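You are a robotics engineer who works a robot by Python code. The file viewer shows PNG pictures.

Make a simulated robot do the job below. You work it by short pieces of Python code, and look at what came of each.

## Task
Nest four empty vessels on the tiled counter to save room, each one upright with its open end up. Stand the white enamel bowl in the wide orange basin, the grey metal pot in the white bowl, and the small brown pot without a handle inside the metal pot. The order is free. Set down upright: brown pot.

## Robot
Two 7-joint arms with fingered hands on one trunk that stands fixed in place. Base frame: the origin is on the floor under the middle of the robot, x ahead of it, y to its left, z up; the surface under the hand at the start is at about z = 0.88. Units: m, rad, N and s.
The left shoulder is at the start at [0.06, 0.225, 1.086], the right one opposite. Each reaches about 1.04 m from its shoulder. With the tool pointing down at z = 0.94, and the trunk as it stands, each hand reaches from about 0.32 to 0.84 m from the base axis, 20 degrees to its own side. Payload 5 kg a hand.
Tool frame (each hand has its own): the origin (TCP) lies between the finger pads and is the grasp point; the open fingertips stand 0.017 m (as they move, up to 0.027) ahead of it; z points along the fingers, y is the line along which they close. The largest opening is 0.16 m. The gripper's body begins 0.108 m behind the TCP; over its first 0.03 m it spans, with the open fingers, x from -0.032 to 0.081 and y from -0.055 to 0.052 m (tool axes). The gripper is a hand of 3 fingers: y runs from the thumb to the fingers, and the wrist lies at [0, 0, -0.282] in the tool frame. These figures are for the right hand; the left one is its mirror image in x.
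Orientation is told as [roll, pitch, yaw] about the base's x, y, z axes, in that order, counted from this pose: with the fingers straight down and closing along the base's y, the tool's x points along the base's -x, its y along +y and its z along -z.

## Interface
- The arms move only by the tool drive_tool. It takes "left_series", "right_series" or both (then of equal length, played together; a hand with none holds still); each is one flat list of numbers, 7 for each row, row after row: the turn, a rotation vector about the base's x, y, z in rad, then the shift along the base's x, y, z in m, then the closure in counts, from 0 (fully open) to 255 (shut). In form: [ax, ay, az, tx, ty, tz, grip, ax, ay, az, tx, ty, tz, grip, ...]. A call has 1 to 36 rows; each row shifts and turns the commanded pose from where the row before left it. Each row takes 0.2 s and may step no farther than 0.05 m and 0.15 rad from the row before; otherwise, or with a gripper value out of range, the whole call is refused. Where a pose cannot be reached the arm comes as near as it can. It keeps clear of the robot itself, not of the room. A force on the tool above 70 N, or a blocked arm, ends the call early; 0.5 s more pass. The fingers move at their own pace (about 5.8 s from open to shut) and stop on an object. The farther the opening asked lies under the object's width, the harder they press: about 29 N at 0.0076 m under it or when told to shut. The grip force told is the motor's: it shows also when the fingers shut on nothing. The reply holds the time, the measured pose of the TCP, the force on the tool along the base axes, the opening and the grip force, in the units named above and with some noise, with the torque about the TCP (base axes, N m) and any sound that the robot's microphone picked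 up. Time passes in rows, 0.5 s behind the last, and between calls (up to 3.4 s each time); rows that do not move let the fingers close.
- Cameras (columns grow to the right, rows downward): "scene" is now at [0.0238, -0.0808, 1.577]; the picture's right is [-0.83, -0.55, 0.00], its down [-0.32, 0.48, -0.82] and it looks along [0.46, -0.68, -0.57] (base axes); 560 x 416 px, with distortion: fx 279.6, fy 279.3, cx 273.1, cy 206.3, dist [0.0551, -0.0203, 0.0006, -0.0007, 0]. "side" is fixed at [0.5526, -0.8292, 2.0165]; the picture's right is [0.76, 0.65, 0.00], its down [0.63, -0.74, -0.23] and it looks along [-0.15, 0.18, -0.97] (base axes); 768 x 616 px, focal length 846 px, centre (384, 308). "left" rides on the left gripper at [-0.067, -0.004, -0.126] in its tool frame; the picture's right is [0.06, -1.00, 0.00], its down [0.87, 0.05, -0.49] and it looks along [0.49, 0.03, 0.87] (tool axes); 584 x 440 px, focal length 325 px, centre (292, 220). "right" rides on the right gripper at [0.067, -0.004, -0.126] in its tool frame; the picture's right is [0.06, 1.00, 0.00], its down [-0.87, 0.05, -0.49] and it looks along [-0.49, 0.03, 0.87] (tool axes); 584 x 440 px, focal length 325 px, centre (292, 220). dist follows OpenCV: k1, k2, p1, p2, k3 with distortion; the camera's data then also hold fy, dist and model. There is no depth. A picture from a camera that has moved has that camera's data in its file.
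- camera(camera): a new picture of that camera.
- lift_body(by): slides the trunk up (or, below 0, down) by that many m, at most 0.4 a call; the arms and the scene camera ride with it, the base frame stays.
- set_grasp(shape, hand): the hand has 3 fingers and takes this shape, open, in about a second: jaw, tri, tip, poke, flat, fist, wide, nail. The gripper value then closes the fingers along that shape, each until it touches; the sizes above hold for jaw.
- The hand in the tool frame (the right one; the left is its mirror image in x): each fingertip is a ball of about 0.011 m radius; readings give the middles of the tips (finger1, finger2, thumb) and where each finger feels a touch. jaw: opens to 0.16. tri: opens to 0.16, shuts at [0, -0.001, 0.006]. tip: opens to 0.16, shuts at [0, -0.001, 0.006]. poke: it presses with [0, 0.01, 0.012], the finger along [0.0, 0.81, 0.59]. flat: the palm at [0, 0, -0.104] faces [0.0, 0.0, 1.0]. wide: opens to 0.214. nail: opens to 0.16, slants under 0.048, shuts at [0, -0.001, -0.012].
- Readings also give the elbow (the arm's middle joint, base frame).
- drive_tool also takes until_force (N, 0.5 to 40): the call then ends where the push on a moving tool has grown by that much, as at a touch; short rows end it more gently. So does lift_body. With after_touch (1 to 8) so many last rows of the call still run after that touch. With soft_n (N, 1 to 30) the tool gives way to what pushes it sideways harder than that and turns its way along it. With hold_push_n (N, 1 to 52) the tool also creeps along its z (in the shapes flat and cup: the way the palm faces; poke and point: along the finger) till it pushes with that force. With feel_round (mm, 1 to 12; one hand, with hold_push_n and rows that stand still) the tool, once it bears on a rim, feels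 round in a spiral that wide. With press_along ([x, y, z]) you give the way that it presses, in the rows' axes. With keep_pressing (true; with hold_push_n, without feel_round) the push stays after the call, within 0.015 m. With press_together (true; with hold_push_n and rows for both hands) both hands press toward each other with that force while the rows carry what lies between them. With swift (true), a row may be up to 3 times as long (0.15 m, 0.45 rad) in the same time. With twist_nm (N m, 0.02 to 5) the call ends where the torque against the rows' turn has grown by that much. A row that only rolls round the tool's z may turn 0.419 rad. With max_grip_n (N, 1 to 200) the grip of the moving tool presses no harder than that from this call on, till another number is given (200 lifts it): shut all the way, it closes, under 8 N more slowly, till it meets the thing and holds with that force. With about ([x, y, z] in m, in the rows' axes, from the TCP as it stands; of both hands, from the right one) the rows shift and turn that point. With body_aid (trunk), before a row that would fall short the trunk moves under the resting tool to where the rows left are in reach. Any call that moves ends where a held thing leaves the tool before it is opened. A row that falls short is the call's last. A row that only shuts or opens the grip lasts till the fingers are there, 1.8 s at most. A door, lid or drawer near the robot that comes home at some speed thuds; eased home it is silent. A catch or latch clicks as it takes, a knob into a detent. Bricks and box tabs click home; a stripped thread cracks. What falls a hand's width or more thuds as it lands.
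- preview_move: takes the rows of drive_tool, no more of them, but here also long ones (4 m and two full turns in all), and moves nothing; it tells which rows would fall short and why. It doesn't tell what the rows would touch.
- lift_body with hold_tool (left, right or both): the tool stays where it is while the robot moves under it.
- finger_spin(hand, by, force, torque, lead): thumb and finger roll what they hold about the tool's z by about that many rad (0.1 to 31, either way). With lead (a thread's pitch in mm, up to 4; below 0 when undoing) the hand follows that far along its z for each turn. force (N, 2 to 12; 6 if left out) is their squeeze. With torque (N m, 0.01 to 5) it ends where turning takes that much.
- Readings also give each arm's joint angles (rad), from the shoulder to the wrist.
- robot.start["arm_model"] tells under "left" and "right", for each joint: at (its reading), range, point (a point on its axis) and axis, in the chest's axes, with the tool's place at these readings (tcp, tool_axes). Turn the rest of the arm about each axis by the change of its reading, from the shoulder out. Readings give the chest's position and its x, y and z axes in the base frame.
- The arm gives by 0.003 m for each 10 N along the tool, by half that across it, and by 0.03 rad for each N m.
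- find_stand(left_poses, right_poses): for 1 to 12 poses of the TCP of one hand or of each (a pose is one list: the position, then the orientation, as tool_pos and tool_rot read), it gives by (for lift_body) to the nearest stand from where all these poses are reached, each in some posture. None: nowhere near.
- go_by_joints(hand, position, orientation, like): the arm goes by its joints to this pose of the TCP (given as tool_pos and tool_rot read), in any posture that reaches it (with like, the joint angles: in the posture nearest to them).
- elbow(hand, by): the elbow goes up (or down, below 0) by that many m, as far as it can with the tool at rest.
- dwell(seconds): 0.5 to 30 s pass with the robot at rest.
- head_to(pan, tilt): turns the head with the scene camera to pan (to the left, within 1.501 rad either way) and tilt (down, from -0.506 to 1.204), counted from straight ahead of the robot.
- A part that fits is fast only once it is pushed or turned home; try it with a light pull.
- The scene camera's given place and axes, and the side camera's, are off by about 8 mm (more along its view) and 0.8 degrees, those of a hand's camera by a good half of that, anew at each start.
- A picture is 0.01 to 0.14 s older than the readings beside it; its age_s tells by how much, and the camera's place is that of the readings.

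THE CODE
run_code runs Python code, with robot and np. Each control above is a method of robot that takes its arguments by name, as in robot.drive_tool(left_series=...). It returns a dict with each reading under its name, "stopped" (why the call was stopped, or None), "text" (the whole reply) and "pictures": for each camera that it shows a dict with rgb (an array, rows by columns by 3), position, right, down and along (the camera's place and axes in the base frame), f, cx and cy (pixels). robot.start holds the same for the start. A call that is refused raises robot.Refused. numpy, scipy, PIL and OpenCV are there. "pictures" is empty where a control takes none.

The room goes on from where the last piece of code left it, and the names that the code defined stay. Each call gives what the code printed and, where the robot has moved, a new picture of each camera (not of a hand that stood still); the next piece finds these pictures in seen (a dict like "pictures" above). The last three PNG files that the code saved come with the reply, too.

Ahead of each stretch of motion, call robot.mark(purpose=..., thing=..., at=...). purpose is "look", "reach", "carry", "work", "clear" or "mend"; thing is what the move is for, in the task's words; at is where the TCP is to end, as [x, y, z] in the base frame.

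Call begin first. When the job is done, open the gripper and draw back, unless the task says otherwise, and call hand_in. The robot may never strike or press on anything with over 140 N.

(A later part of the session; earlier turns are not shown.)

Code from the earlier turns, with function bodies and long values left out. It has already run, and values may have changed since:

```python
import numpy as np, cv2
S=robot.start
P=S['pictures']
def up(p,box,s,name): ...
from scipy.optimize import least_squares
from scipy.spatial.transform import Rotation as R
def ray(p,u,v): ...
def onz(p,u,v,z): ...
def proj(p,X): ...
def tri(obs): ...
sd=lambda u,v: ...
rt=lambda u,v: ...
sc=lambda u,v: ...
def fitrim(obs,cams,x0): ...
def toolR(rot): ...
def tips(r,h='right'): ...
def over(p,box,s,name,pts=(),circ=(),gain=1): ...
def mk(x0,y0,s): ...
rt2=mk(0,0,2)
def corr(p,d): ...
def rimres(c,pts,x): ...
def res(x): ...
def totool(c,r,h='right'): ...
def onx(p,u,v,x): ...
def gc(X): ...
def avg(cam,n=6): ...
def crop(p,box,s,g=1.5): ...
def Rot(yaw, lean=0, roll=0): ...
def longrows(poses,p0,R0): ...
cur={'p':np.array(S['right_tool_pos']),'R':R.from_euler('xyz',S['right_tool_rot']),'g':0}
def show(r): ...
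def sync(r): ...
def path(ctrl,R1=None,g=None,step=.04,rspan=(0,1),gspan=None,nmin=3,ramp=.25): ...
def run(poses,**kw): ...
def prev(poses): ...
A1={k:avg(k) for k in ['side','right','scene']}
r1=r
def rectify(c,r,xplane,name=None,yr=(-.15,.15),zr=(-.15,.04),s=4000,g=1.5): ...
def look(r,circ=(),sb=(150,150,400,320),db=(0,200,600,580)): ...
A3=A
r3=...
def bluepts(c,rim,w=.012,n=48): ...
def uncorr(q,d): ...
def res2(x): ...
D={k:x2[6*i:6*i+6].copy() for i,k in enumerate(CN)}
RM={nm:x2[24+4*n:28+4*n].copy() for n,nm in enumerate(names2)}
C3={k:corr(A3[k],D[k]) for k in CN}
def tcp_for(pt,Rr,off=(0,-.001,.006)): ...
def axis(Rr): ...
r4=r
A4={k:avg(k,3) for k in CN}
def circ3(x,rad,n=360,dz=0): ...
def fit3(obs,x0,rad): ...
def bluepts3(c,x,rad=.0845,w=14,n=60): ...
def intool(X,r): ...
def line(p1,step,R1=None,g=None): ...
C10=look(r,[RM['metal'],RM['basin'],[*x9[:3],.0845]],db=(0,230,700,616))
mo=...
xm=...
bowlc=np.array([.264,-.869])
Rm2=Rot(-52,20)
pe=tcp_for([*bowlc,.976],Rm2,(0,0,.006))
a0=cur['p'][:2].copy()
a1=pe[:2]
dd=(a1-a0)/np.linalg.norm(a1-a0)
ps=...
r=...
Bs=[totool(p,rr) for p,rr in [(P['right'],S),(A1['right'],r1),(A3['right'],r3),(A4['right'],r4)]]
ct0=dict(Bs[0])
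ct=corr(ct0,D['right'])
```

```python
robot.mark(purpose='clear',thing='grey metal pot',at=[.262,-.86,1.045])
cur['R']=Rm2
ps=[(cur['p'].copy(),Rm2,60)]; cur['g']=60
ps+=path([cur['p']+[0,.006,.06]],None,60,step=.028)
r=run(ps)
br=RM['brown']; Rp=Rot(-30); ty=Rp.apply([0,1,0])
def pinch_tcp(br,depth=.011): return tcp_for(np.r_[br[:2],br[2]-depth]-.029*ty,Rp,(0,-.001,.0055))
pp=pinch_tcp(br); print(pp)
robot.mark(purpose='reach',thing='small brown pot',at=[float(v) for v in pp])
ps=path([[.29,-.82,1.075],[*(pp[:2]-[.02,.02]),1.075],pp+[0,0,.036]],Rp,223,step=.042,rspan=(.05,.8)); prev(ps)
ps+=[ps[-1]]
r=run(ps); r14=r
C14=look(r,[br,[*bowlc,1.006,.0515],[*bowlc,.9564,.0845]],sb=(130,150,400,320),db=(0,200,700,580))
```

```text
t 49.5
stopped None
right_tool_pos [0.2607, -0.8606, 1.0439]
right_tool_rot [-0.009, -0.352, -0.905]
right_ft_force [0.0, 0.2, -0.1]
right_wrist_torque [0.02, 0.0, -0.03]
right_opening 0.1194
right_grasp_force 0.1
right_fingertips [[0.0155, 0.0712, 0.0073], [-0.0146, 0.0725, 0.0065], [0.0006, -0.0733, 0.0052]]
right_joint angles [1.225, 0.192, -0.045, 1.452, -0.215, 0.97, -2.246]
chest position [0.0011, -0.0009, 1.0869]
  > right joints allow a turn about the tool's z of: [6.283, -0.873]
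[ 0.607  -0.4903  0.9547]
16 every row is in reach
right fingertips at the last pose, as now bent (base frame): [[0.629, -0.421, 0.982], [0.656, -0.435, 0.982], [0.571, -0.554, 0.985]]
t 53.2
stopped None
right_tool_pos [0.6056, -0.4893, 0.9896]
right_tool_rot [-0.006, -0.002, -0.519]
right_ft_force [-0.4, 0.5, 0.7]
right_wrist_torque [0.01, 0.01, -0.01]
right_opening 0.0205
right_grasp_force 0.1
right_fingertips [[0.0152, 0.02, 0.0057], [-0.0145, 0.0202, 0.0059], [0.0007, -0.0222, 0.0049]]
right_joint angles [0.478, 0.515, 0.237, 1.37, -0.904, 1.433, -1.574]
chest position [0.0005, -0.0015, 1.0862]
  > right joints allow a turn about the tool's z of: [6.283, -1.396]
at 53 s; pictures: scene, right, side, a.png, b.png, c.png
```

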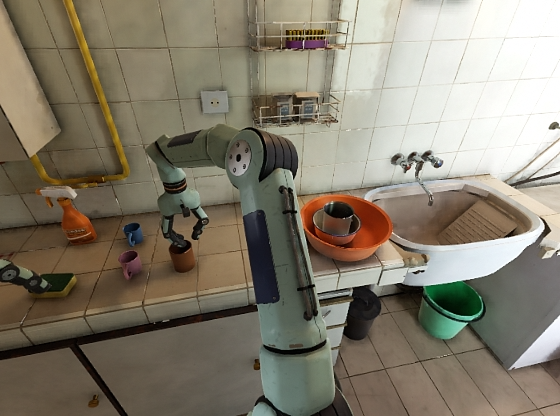

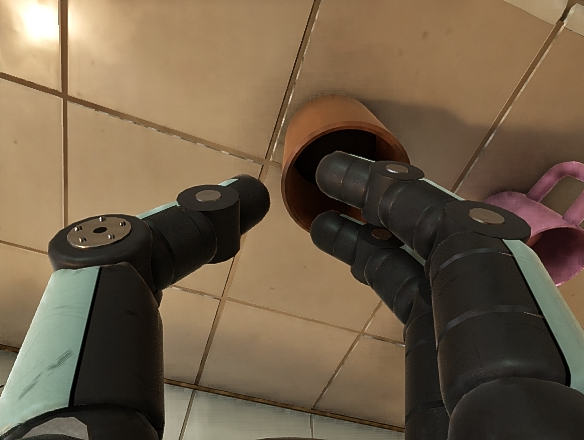

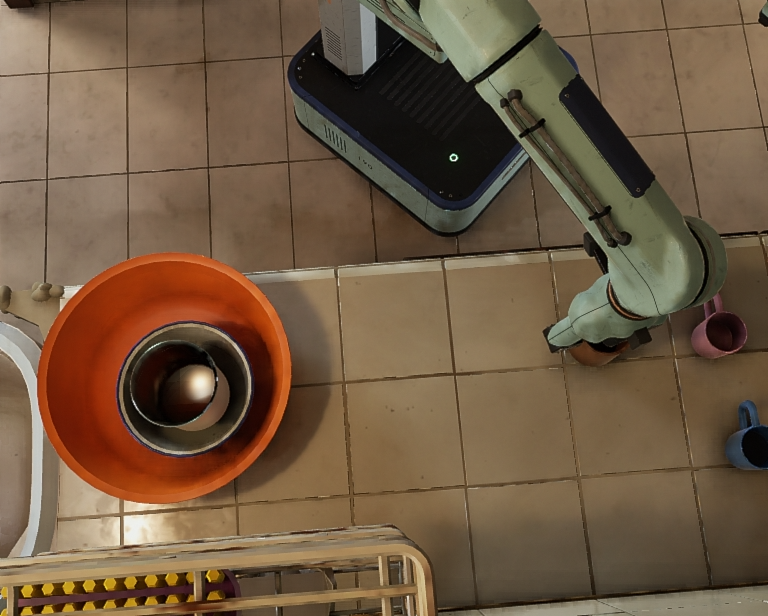

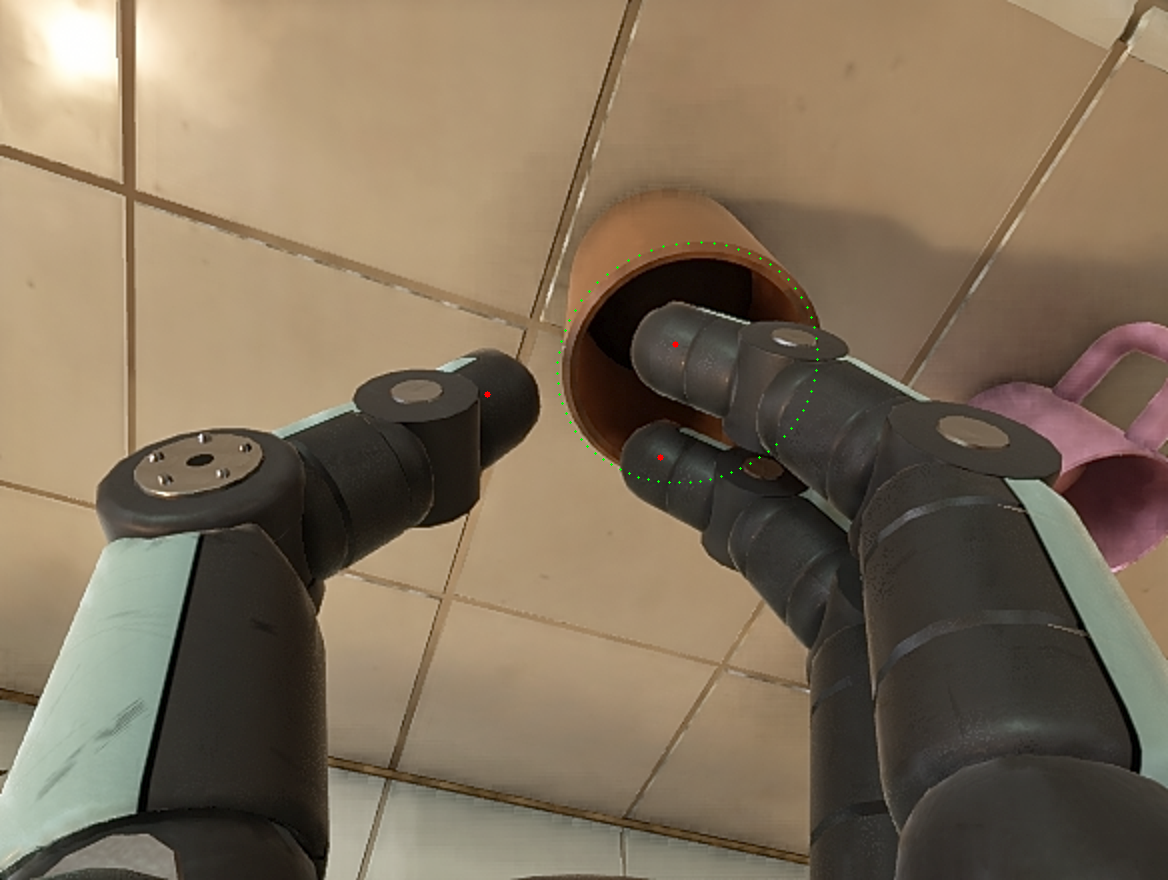

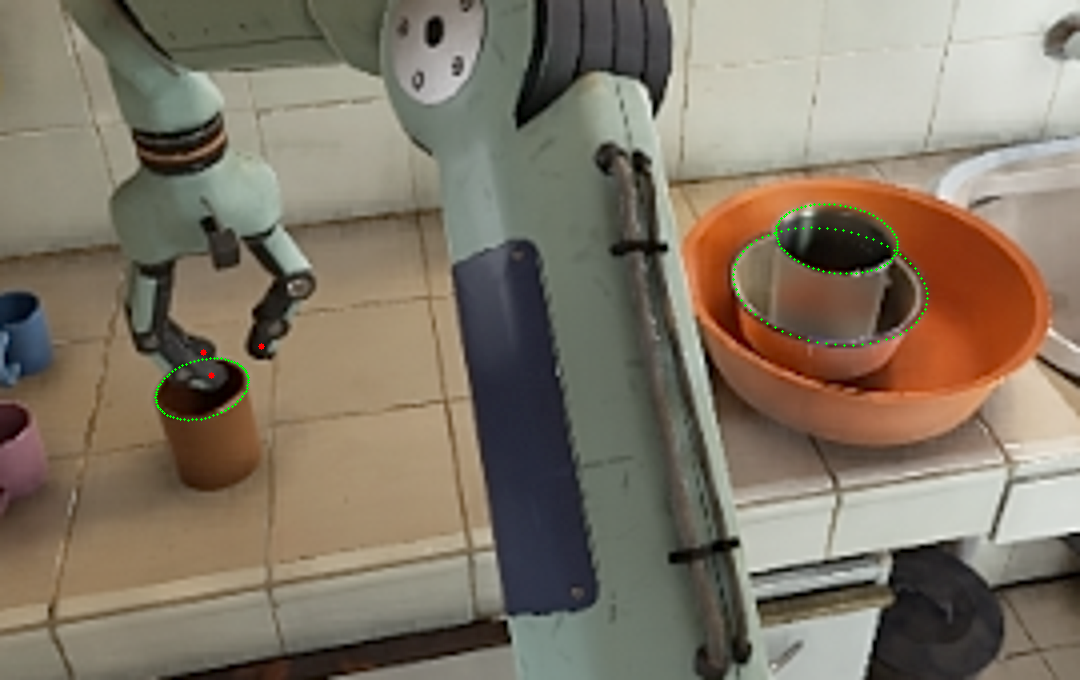

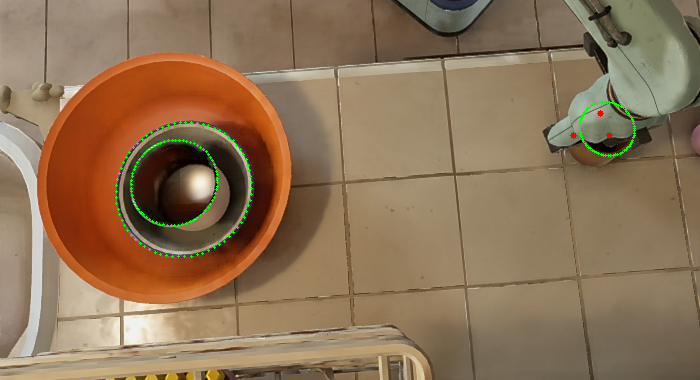

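```python
tgt=pp+[.0016,-.0003,.0008]
r=run(path([tgt],None,223,step=.012)); r15=r
c15=corr(avg('right',3),D['right'])
over(c15,(150,60,480,320),3,'a.png',tips(r),[br,br-[0,0,0,.0048]],gain=1.6)
if not r['stopped'] and np.linalg.norm(r['right_ft_force'])<2.5:
    r=run([(cur['p'].copy(),Rp,255)]*2,max_grip_n=22); r16=r
    c16=corr(avg('right',3),D['right'])
    over(c16,(150,60,480,320),3,'b.png',tips(r),[br,br-[0,0,0,.0048]],gain=1.6)
```

```text
t 54.5
stopped None
right_tool_pos [0.6079, -0.4912, 0.9537]
right_tool_rot [-0.006, -0.002, -0.519]
right_ft_force [-0.3, 0.2, -0.3]
right_wrist_torque [-0.02, -0.02, 0.0]
right_opening 0.0205
right_grasp_force 0.0
right_fingertips [[0.0152, 0.02, 0.0057], [-0.0145, 0.0202, 0.0059], [0.0007, -0.0222, 0.0049]]
right_joint angles [0.497, 0.548, 0.232, 1.407, -0.888, 1.344, -1.531]
chest position [0.0005, -0.0016, 1.0862]
  > right joints allow a turn about the tool's z of: [6.283, -1.571]
t 56.3
stopped None
right_tool_pos [0.6077, -0.4912, 0.9536]
right_tool_rot [-0.006, -0.003, -0.519]
right_ft_force [-0.5, -1.1, -1.2]
right_wrist_torque [0.02, 0.0, 0.0]
right_opening 0.0069
right_grasp_force 18.5
right_fingertips [[0.015, 0.0132, 0.0055], [-0.0147, 0.0159, 0.0062], [-0.0001, -0.0131, 0.0038]]
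right_joint angles [0.497, 0.548, 0.232, 1.408, -0.888, 1.342, -1.531]
chest position [0.0005, -0.0016, 1.0862]
  > right_mean force: [-0.21, -0.1, 0.18]
  > right_touch: [[0.0193, 0.0064, 0.006], [-0.0207, 0.0094, 0.0068], [-0.0013, -0.0036, 0.0038]]
  > right joints allow a turn about the tool's z of: [6.283, -1.571]
at 56 s; pictures: scene, right, side, a.png, b.png
```

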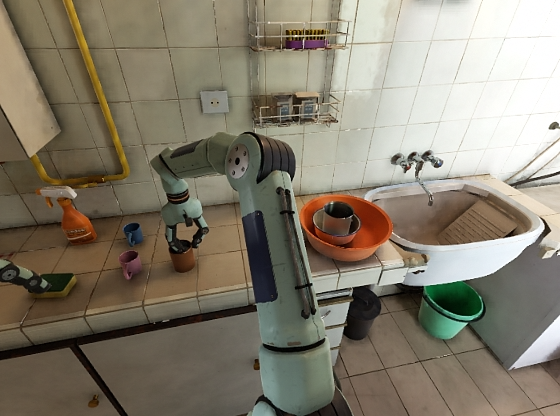

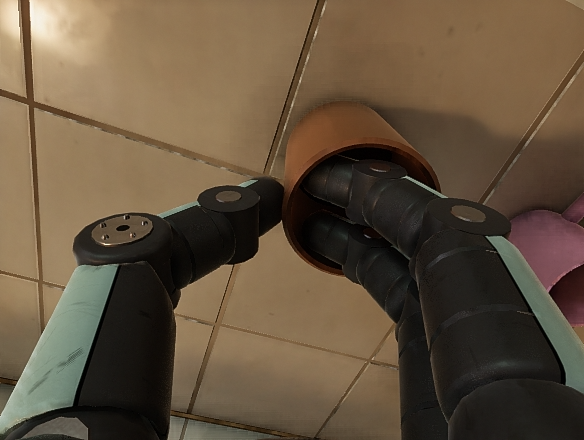

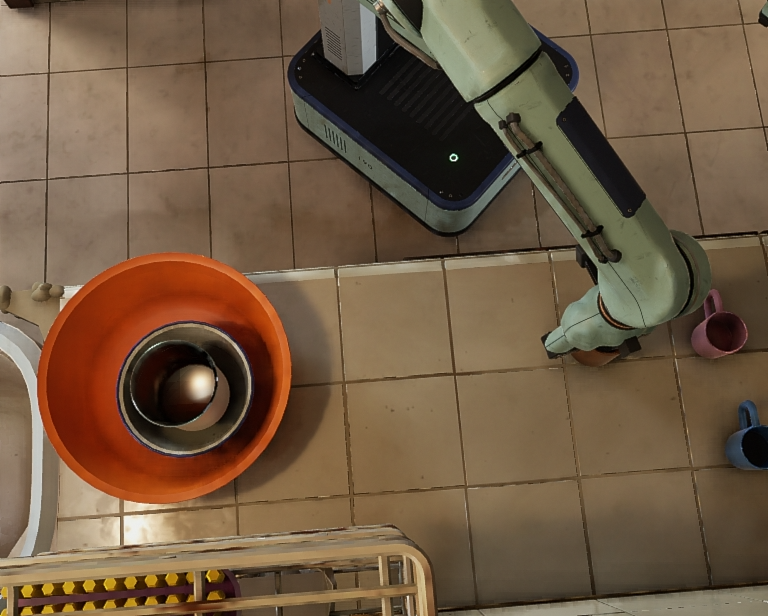

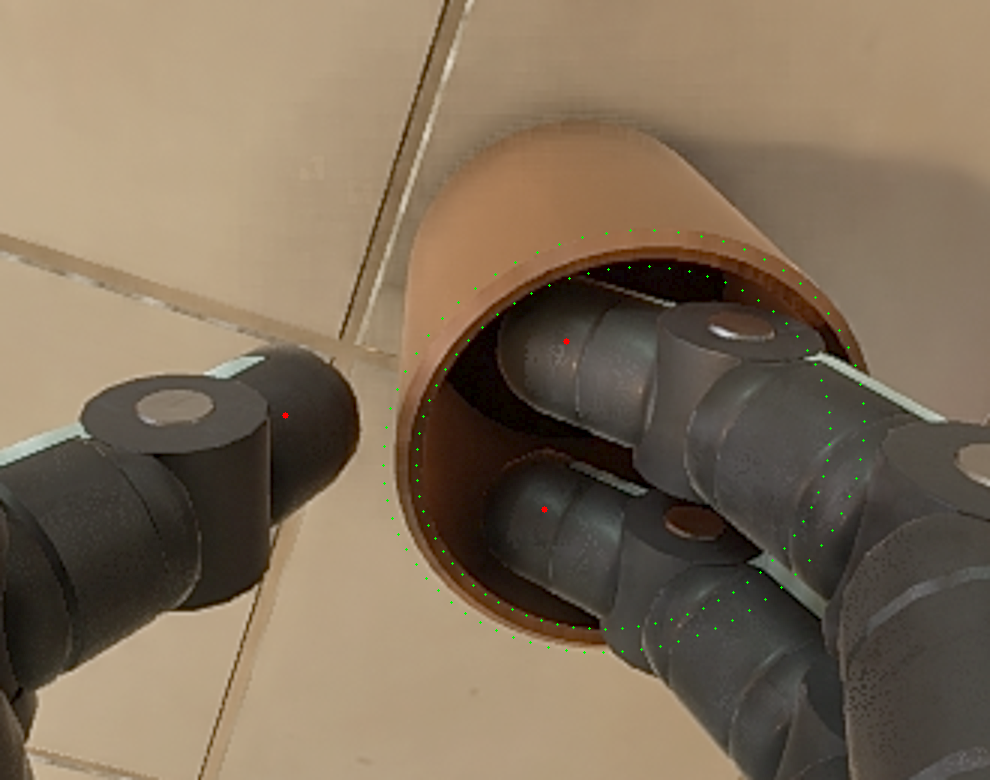

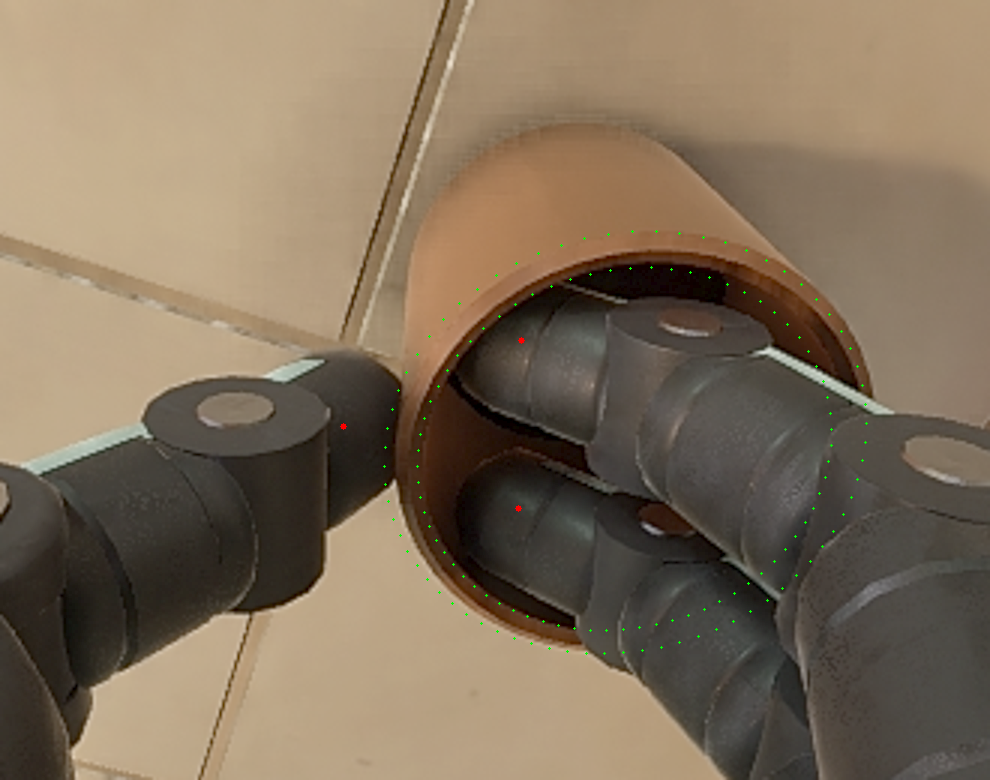

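```python
robot.mark(purpose='carry',thing='small brown pot',at=[.254,-.886,.995])
r=run(path([cur['p']+[0,0,.028]],None,255,step=.009)); r17=r
C17=look(r,[br+[0,0,.028,0]],sb=(130,170,250,290),db=(480,200,768,420))
over(C17['right'],(150,60,480,320),3,'a.png',tips(r),[],gain=1.6)
```

```text
t 57.5
stopped None
right_tool_pos [0.6082, -0.4915, 0.983]
right_tool_rot [-0.008, -0.005, -0.517]
right_ft_force [1.0, -0.3, -4.7]
right_wrist_torque [-0.08, 0.03, 0.01]
right_opening 0.0073
right_grasp_force 22.0
right_fingertips [[0.0151, 0.0136, 0.0057], [-0.0147, 0.0159, 0.0062], [-0.0006, -0.0112, 0.004]]
right_joint angles [0.476, 0.524, 0.229, 1.374, -0.899, 1.415, -1.567]
chest position [0.0007, -0.0017, 1.0862]
  > right_touch: [[0.0177, 0.0073, 0.0053], [-0.0212, 0.0108, 0.0054], [-0.0003, -0.0028, 0.005]]
  > right joints allow a turn about the tool's z of: [6.283, -1.396]
at 58 s; pictures: scene, right, side, b.png, c.png, a.png
```

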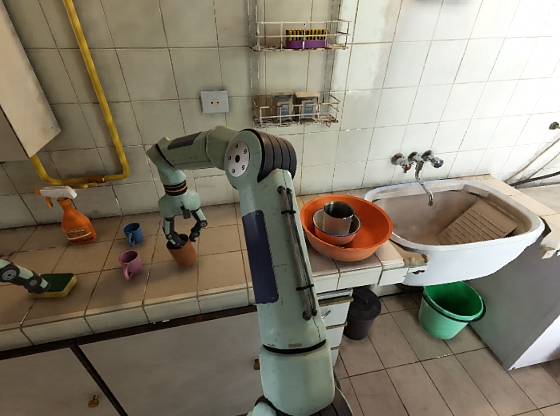

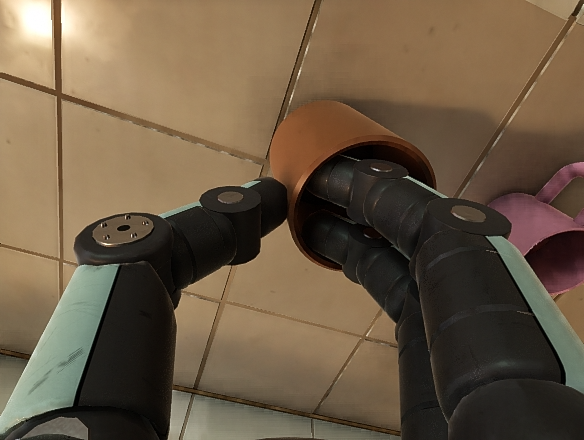

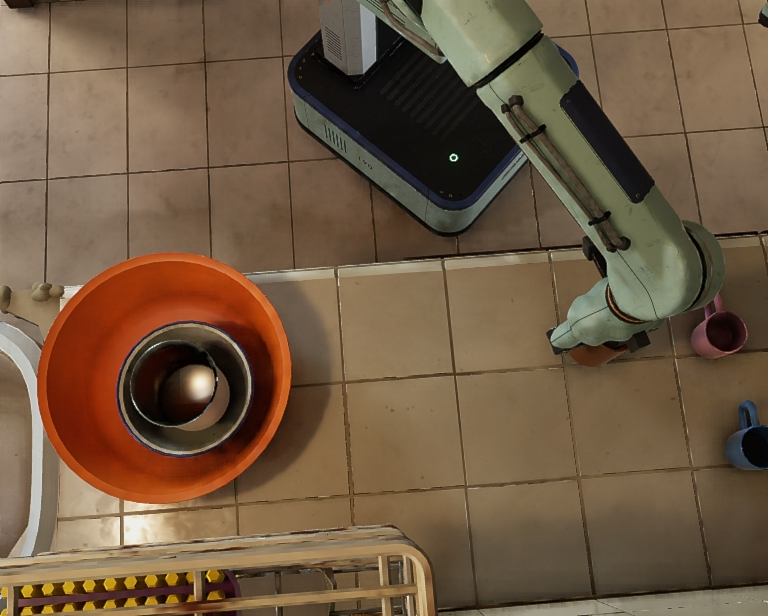

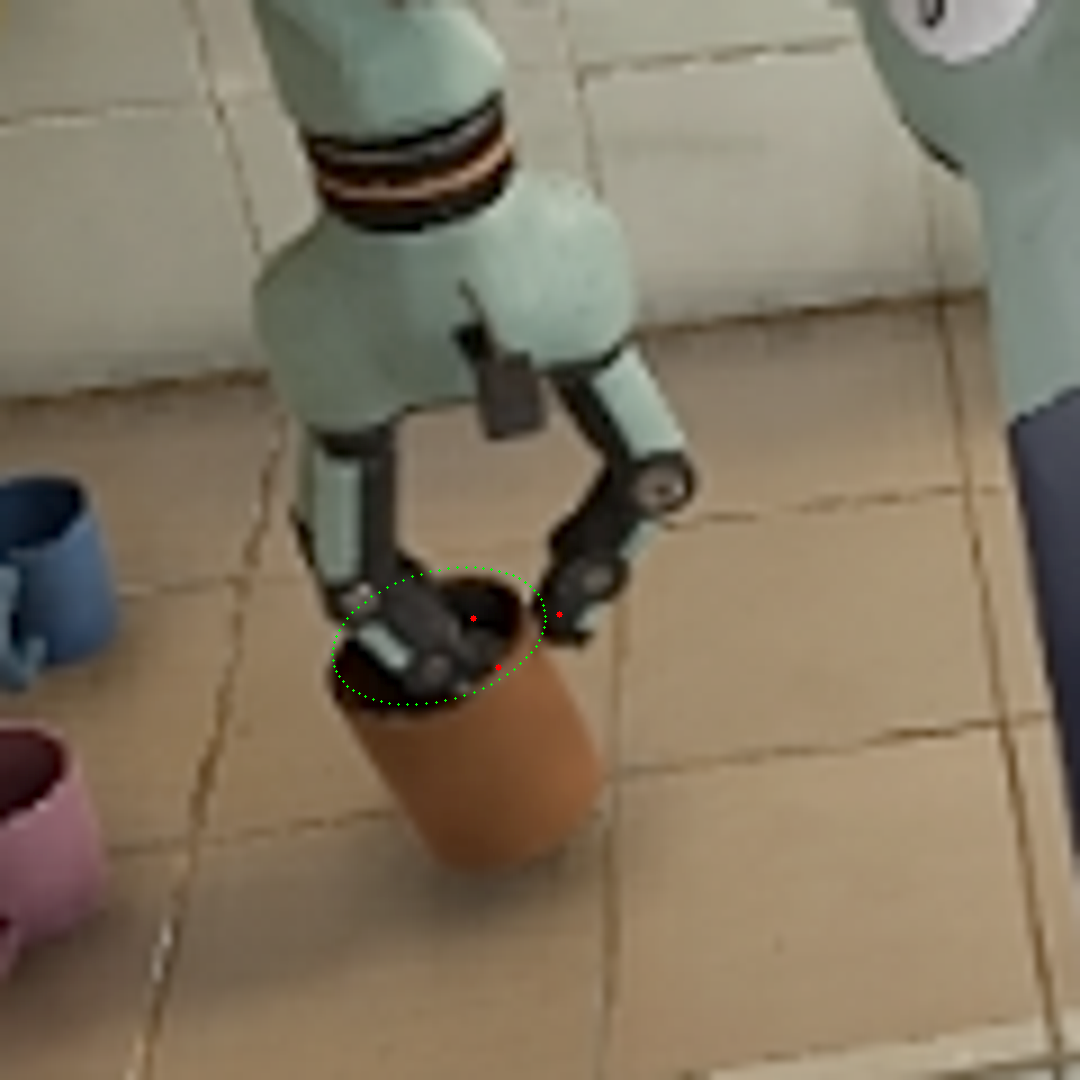

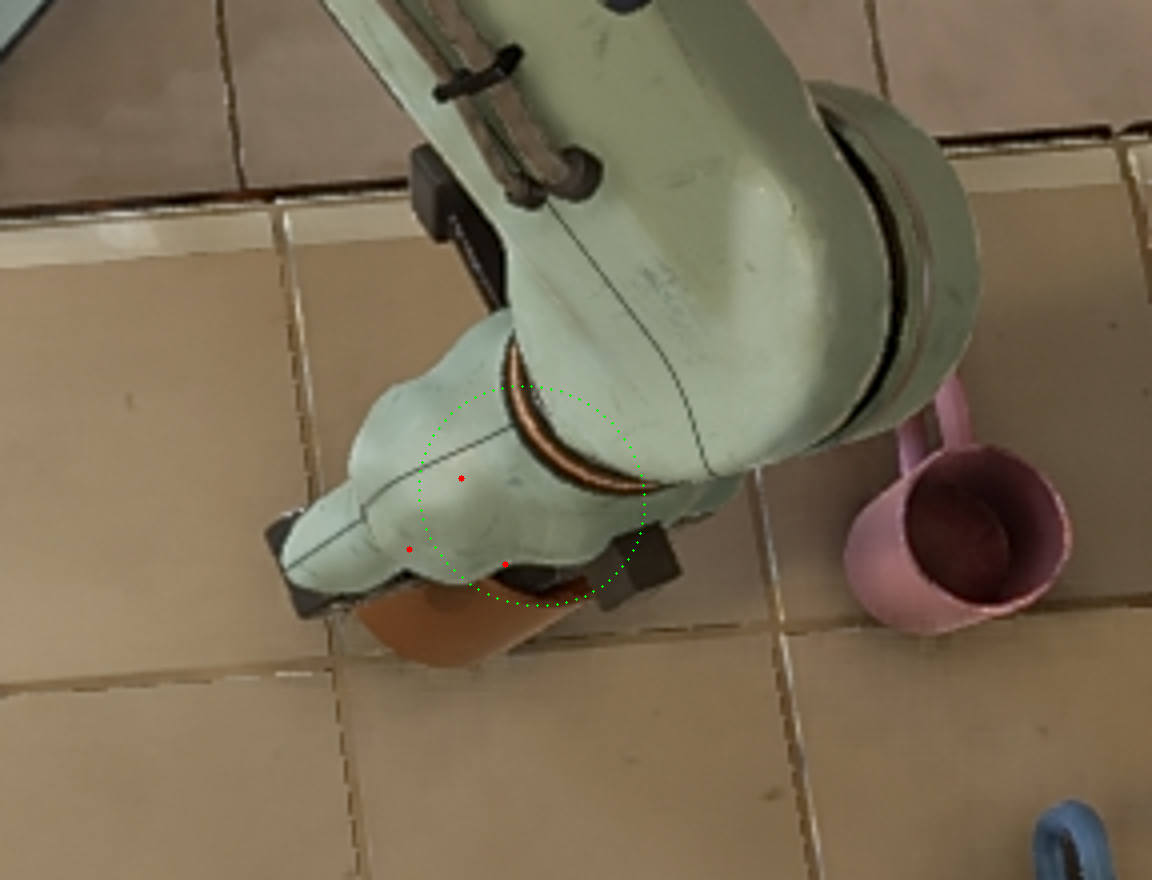

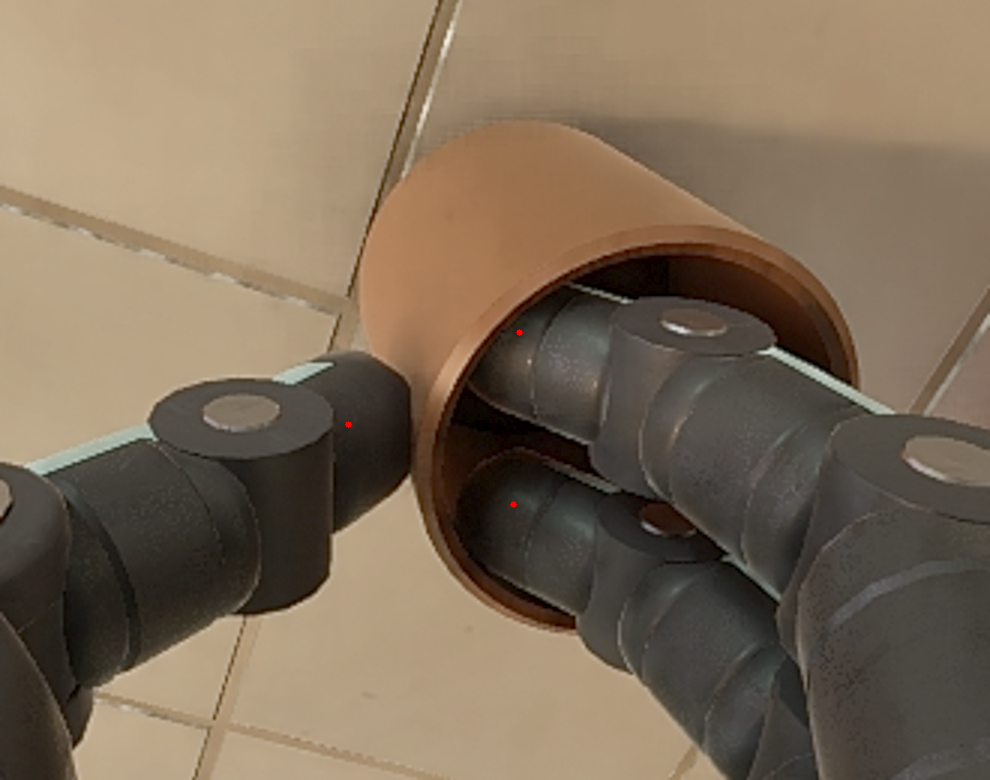

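```python
rt3=mk(150,60,3)
from scipy.spatial import ConvexHull
def cyl(x,rad,dz,n=360):  # tool frame: axis +z = down the pot
    return circ3(x,rad,n,dz)
def sdist(q,uv):
    a=q; b=np.roll(q,-1,0); t=b-a; L=np.linalg.norm(t,axis=1)+1e-12; t=t/L[:,None]
    s=np.clip(((uv-a)*t).sum(1),0,L); d=uv-(a+t*s[:,None]); i=np.argmin((d**2).sum(1)); return d[i]@[-t[i,1],t[i,0]]
def fitpot(c,outer,inner,sil,x0,Ro=.0343,Ri=.0303,H=.080,free=False):
    def f(y):
        x=y[:5]; ro,ri=(y[5],y[6]) if free else (Ro,Ri)
        qo=proj(c,cyl(x,ro,0)); qi=proj(c,cyl(x,ri,0)); al=np.vstack([qo,proj(c,cyl(x,ro,H-.004)),proj(c,cyl(x,ro-.003,H))]); h=al[ConvexHull(al).vertices]
        out=[sdist(qo,np.array(u)) for u in outer]+[sdist(qi,np.array(u)) for u in inner]+[sdist(h,np.array(u)) for u in sil]
        return out
    s=least_squares(f,np.r_[x0,Ro,Ri] if free else x0,x_scale=.01); return s.x,np.std(s.fun)
o16=[rt3(*a) for a in [(398,480),(420,560),(490,622),(570,646),(872,395),(845,325),(780,262)]]
i16=[rt3(*a) for a in [(420,480),(450,375),(530,295),(650,262),(760,283),(445,555),(520,612)]]
s16=[rt3(*a) for a in [(404,320),(412,240),(470,165),(590,124),(660,145),(720,203)]]
o17=[rt3(*a) for a in [(413,480),(440,560),(500,615),(570,632),(858,380),(838,315),(780,255)]]
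i17=[rt3(*a) for a in [(442,470),(470,375),(560,288),(670,254),(760,275),(465,555),(530,605)]]
s17=[rt3(*a) for a in [(368,340),(361,275),(380,210),(450,145),(530,121),(600,143),(690,198)]]
y16,e=fitpot(ct,o16,i16,s16,[0,.029,-.006,0,0],free=True); print(y16,np.degrees(y16[3:5]),e)
y16,e=fitpot(ct,o16,i16,s16,[0,.029,-.006,0,0]); print(y16,np.degrees(y16[3:5]),e,cyl(y16,.0343,0)[270])
y17,e=fitpot(ct,o17,i17,s17,[0,.029,-.0,.15,0]); print(y17,np.degrees(y17[3:5]),e,cyl(y17,.0343,0)[270])
for y,rr in [(y16,r16),(y17,r17)]:
    M=R.from_rotvec([y[3],y[4],0]).as_matrix(); print((np.array(rr['right_fingertips'])-y[:3])@M,(np.array(rr['right_touch'])-y[:3])@M)
p=robot.camera(camera='right')['pictures']['right']; print(np.abs(p['rgb'].astype(float)-C17['right']['rgb']).mean())
```

```text
[-0.0003  0.0306 -0.0043  0.0096  0.0126  0.0351  0.0315] [0.5507 0.7206] 0.597983551014738
[ 0.0016  0.0295 -0.0076  0.0031  0.0038] [0.1794 0.2189] 0.700504742383384 [ 0.0016 -0.0048 -0.0077]
[ 0.0009  0.0319 -0.0022  0.167   0.0001] [9.5656 0.0048] 0.466550139875833 [ 0.0009 -0.0019 -0.0079]
[[ 0.0133 -0.0162  0.0132]
 [-0.0164 -0.0135  0.0138]
 [-0.0018 -0.0425  0.0116]] [[ 0.0176 -0.023   0.0138]
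 [-0.0224 -0.02    0.0144]
 [-0.003  -0.033   0.0115]]
[[ 0.0142 -0.0167  0.0109]
 [-0.0156 -0.0144  0.011 ]
 [-0.0015 -0.0415  0.0133]] [[ 0.0168 -0.023   0.0115]
 [-0.0221 -0.0195  0.011 ]
 [-0.0012 -0.033   0.0129]]
3.493748702781237
at 58 s; pictures: none, as the robot has not moved
```

```python
c=C10['right']
xm2,e=fitrim({'r':mo},{'r':c},xm); 
def f(y):
    return [np.hypot(*(onz(c,*uv,.998)[:2]-y[:2]))-y[2] for uv in mo]
y=least_squares(f,[.684,-.704,.05]).x; print('rim',y)
for uv in [(386,348),(410,283),(432,222),(455,157),(788,350),(770,275),(752,212),(737,160)]:
    o,d=ray(c,*rt2(*uv)); t=(y[:2]-o[:2])@d[:2]/(d[:2]@d[:2]); X=o+t*d; print(uv,round(X[2],4),round(np.hypot(*(X[:2]-y[:2])),4))
over(C14['side'],(105,310,265,470),7,'a.png',[],[[*bowlc,1.006,.0515],[*bowlc,.890,.044]],gain=1.6)
over(corr(avg('right',2),D['right']),(150,60,480,320),3,'b.png',[],[],gain=1.6)
for nm,uv,x_ in [('tdip',rt3(241,411),.013),('tpip',(121.5,229.5),.015),('f1dip',rt3(694,322),.026),('f2dip',rt3(668,518),-.004),('f1pip',(467,213.5),.0265)]:
    print(nm,onx(ct,*uv,x_))
```

```text
rim [ 0.6849 -0.7035  0.0526]
(386, 348) 0.9746 0.0483
(410, 283) 0.951 0.0479
(432, 222) 0.9236 0.0475
(455, 157) 0.8866 0.0471
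(788, 350) 0.9704 0.0471
(770, 275) 0.9434 0.0476
(752, 212) 0.914 0.0473
(737, 160) 0.8836 0.047
tdip [ 0.013  -0.0244 -0.0199]
tpip [ 0.015 -0.051 -0.05 ]
f1dip [ 0.026   0.0325 -0.0134]
f2dip [-0.004   0.035  -0.0122]
f1pip [ 0.0265  0.0485 -0.0501]
at 58 s; pictures: a.png, b.png
```

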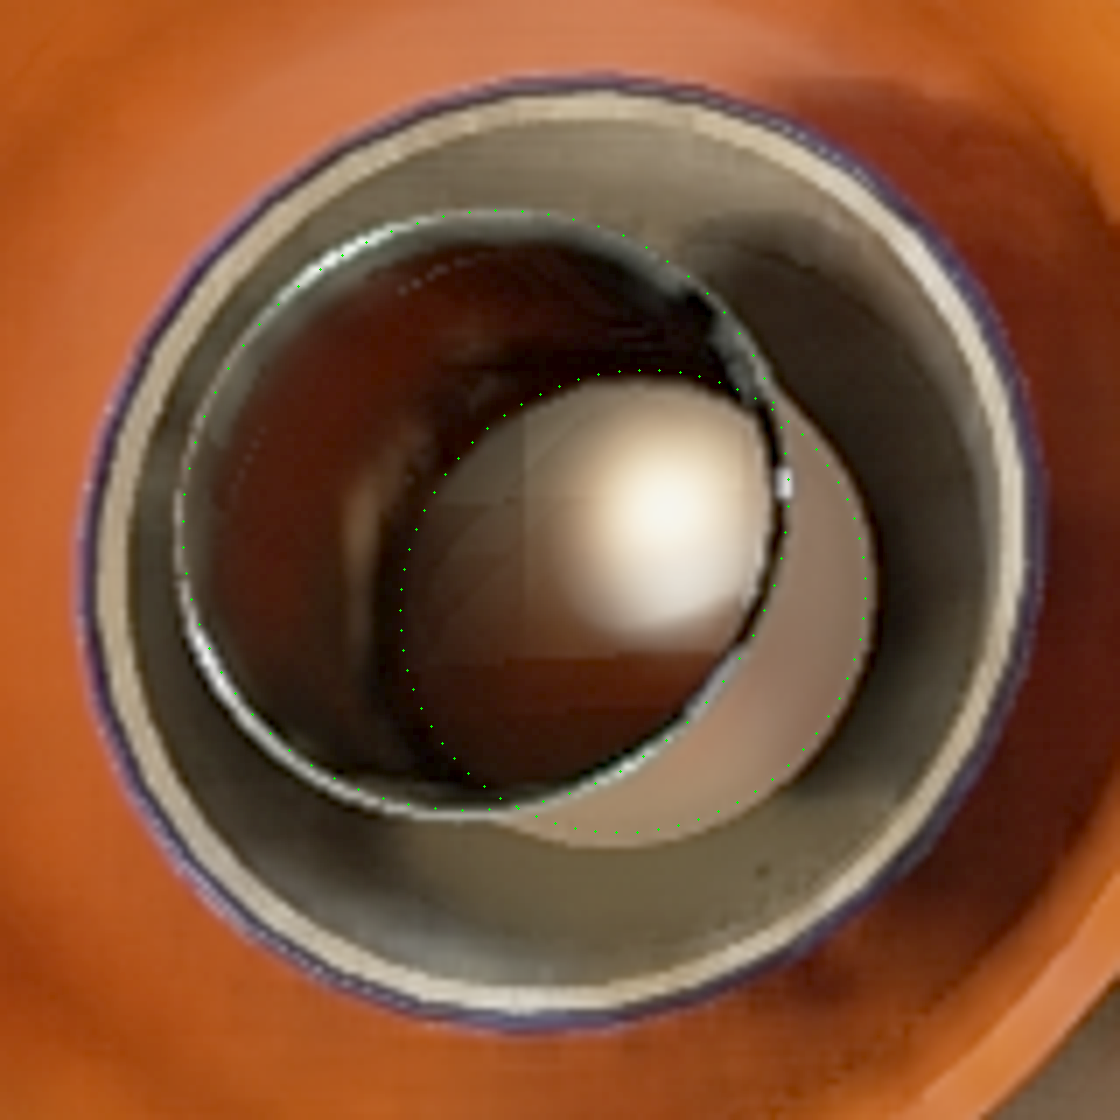

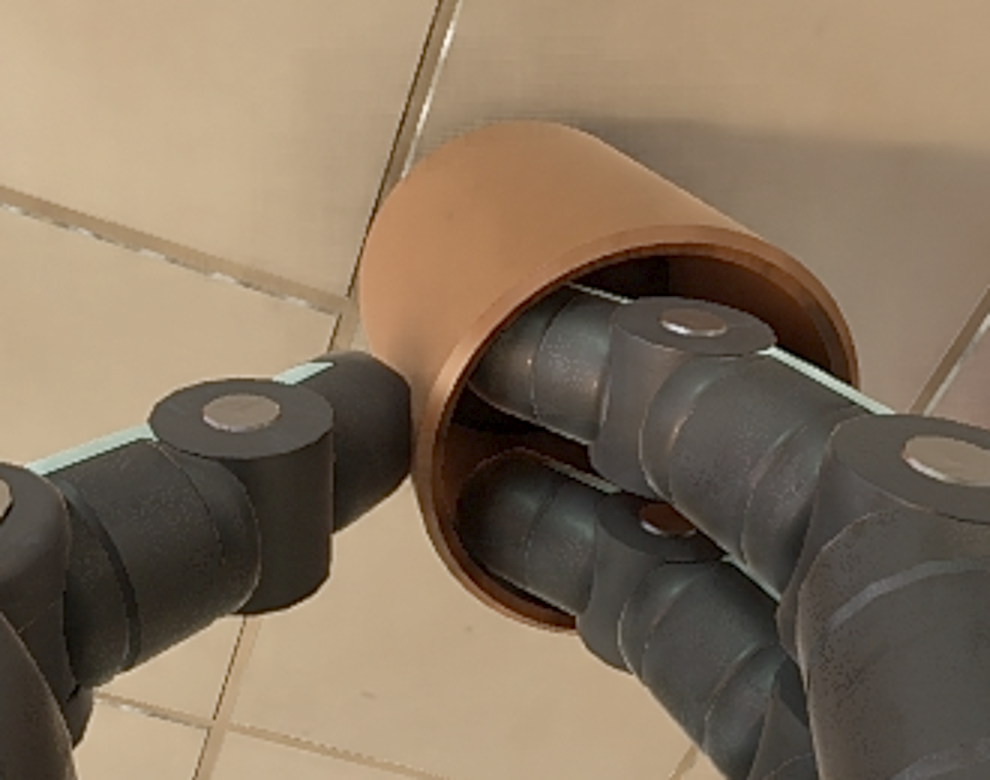

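```python
mc=np.array([.2638,-.8693])
a0=cur['p'][:2].copy(); a1=mc-.023*ty[:2]; dd=(a1-a0)/np.linalg.norm(a1-a0)
ps=path([[*(a0+.01*dd),1.09],[*(a0+.24*dd),1.114],[*(a1-.06*dd),1.114],[*a1,1.114],[*a1,1.098]],Rot(-30,0,-1),255,step=.027)
pr=robot.preview_move(right_series=longrows(ps,cur['p'],cur['R']))['text']; print(len(ps),pr)
if pr.startswith('every row'):
    r=run(ps); r18=r
    C18=look(r,[[*mc,1.006,.0518],[*bowlc,.9564,.0845]],sb=(250,130,420,280),db=(0,220,300,500))
    over(C18['right'],(150,0,480,320),3,'a.png',[],[[*mc,1.006,.0518],[*bowlc,.9564,.0845]],gain=1.6)
```

```text
28 every row is in reach
right fingertips at the last pose, as now bent (base frame): [[0.247, -0.87, 1.09], [0.274, -0.883, 1.091], [0.247, -0.9, 1.093]]
t 64.1
stopped None
right_tool_pos [0.2532, -0.8904, 1.0956]
right_tool_rot [-0.026, -0.005, -0.516]
right_ft_force [0.1, 0.7, -4.9]
right_wrist_torque [-0.1, 0.05, -0.02]
right_opening 0.0073
right_grasp_force 21.9
right_fingertips [[0.0151, 0.0133, 0.0057], [-0.0147, 0.0159, 0.0062], [-0.0006, -0.0112, 0.004]]
right_joint angles [1.192, 0.562, -0.045, 0.585, -0.78, 2.016, -2.976]
chest position [0.0005, -0.0019, 1.0862]
  > right_touch: [[0.0182, 0.0063, 0.0051], [-0.021, 0.0106, 0.0042], [-0.0009, -0.0037, 0.0052]]
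  > right joints allow a turn about the tool's z of: [6.283, 0.0]
at 64 s; pictures: scene, right, side, b.png, c.png, a.png
```

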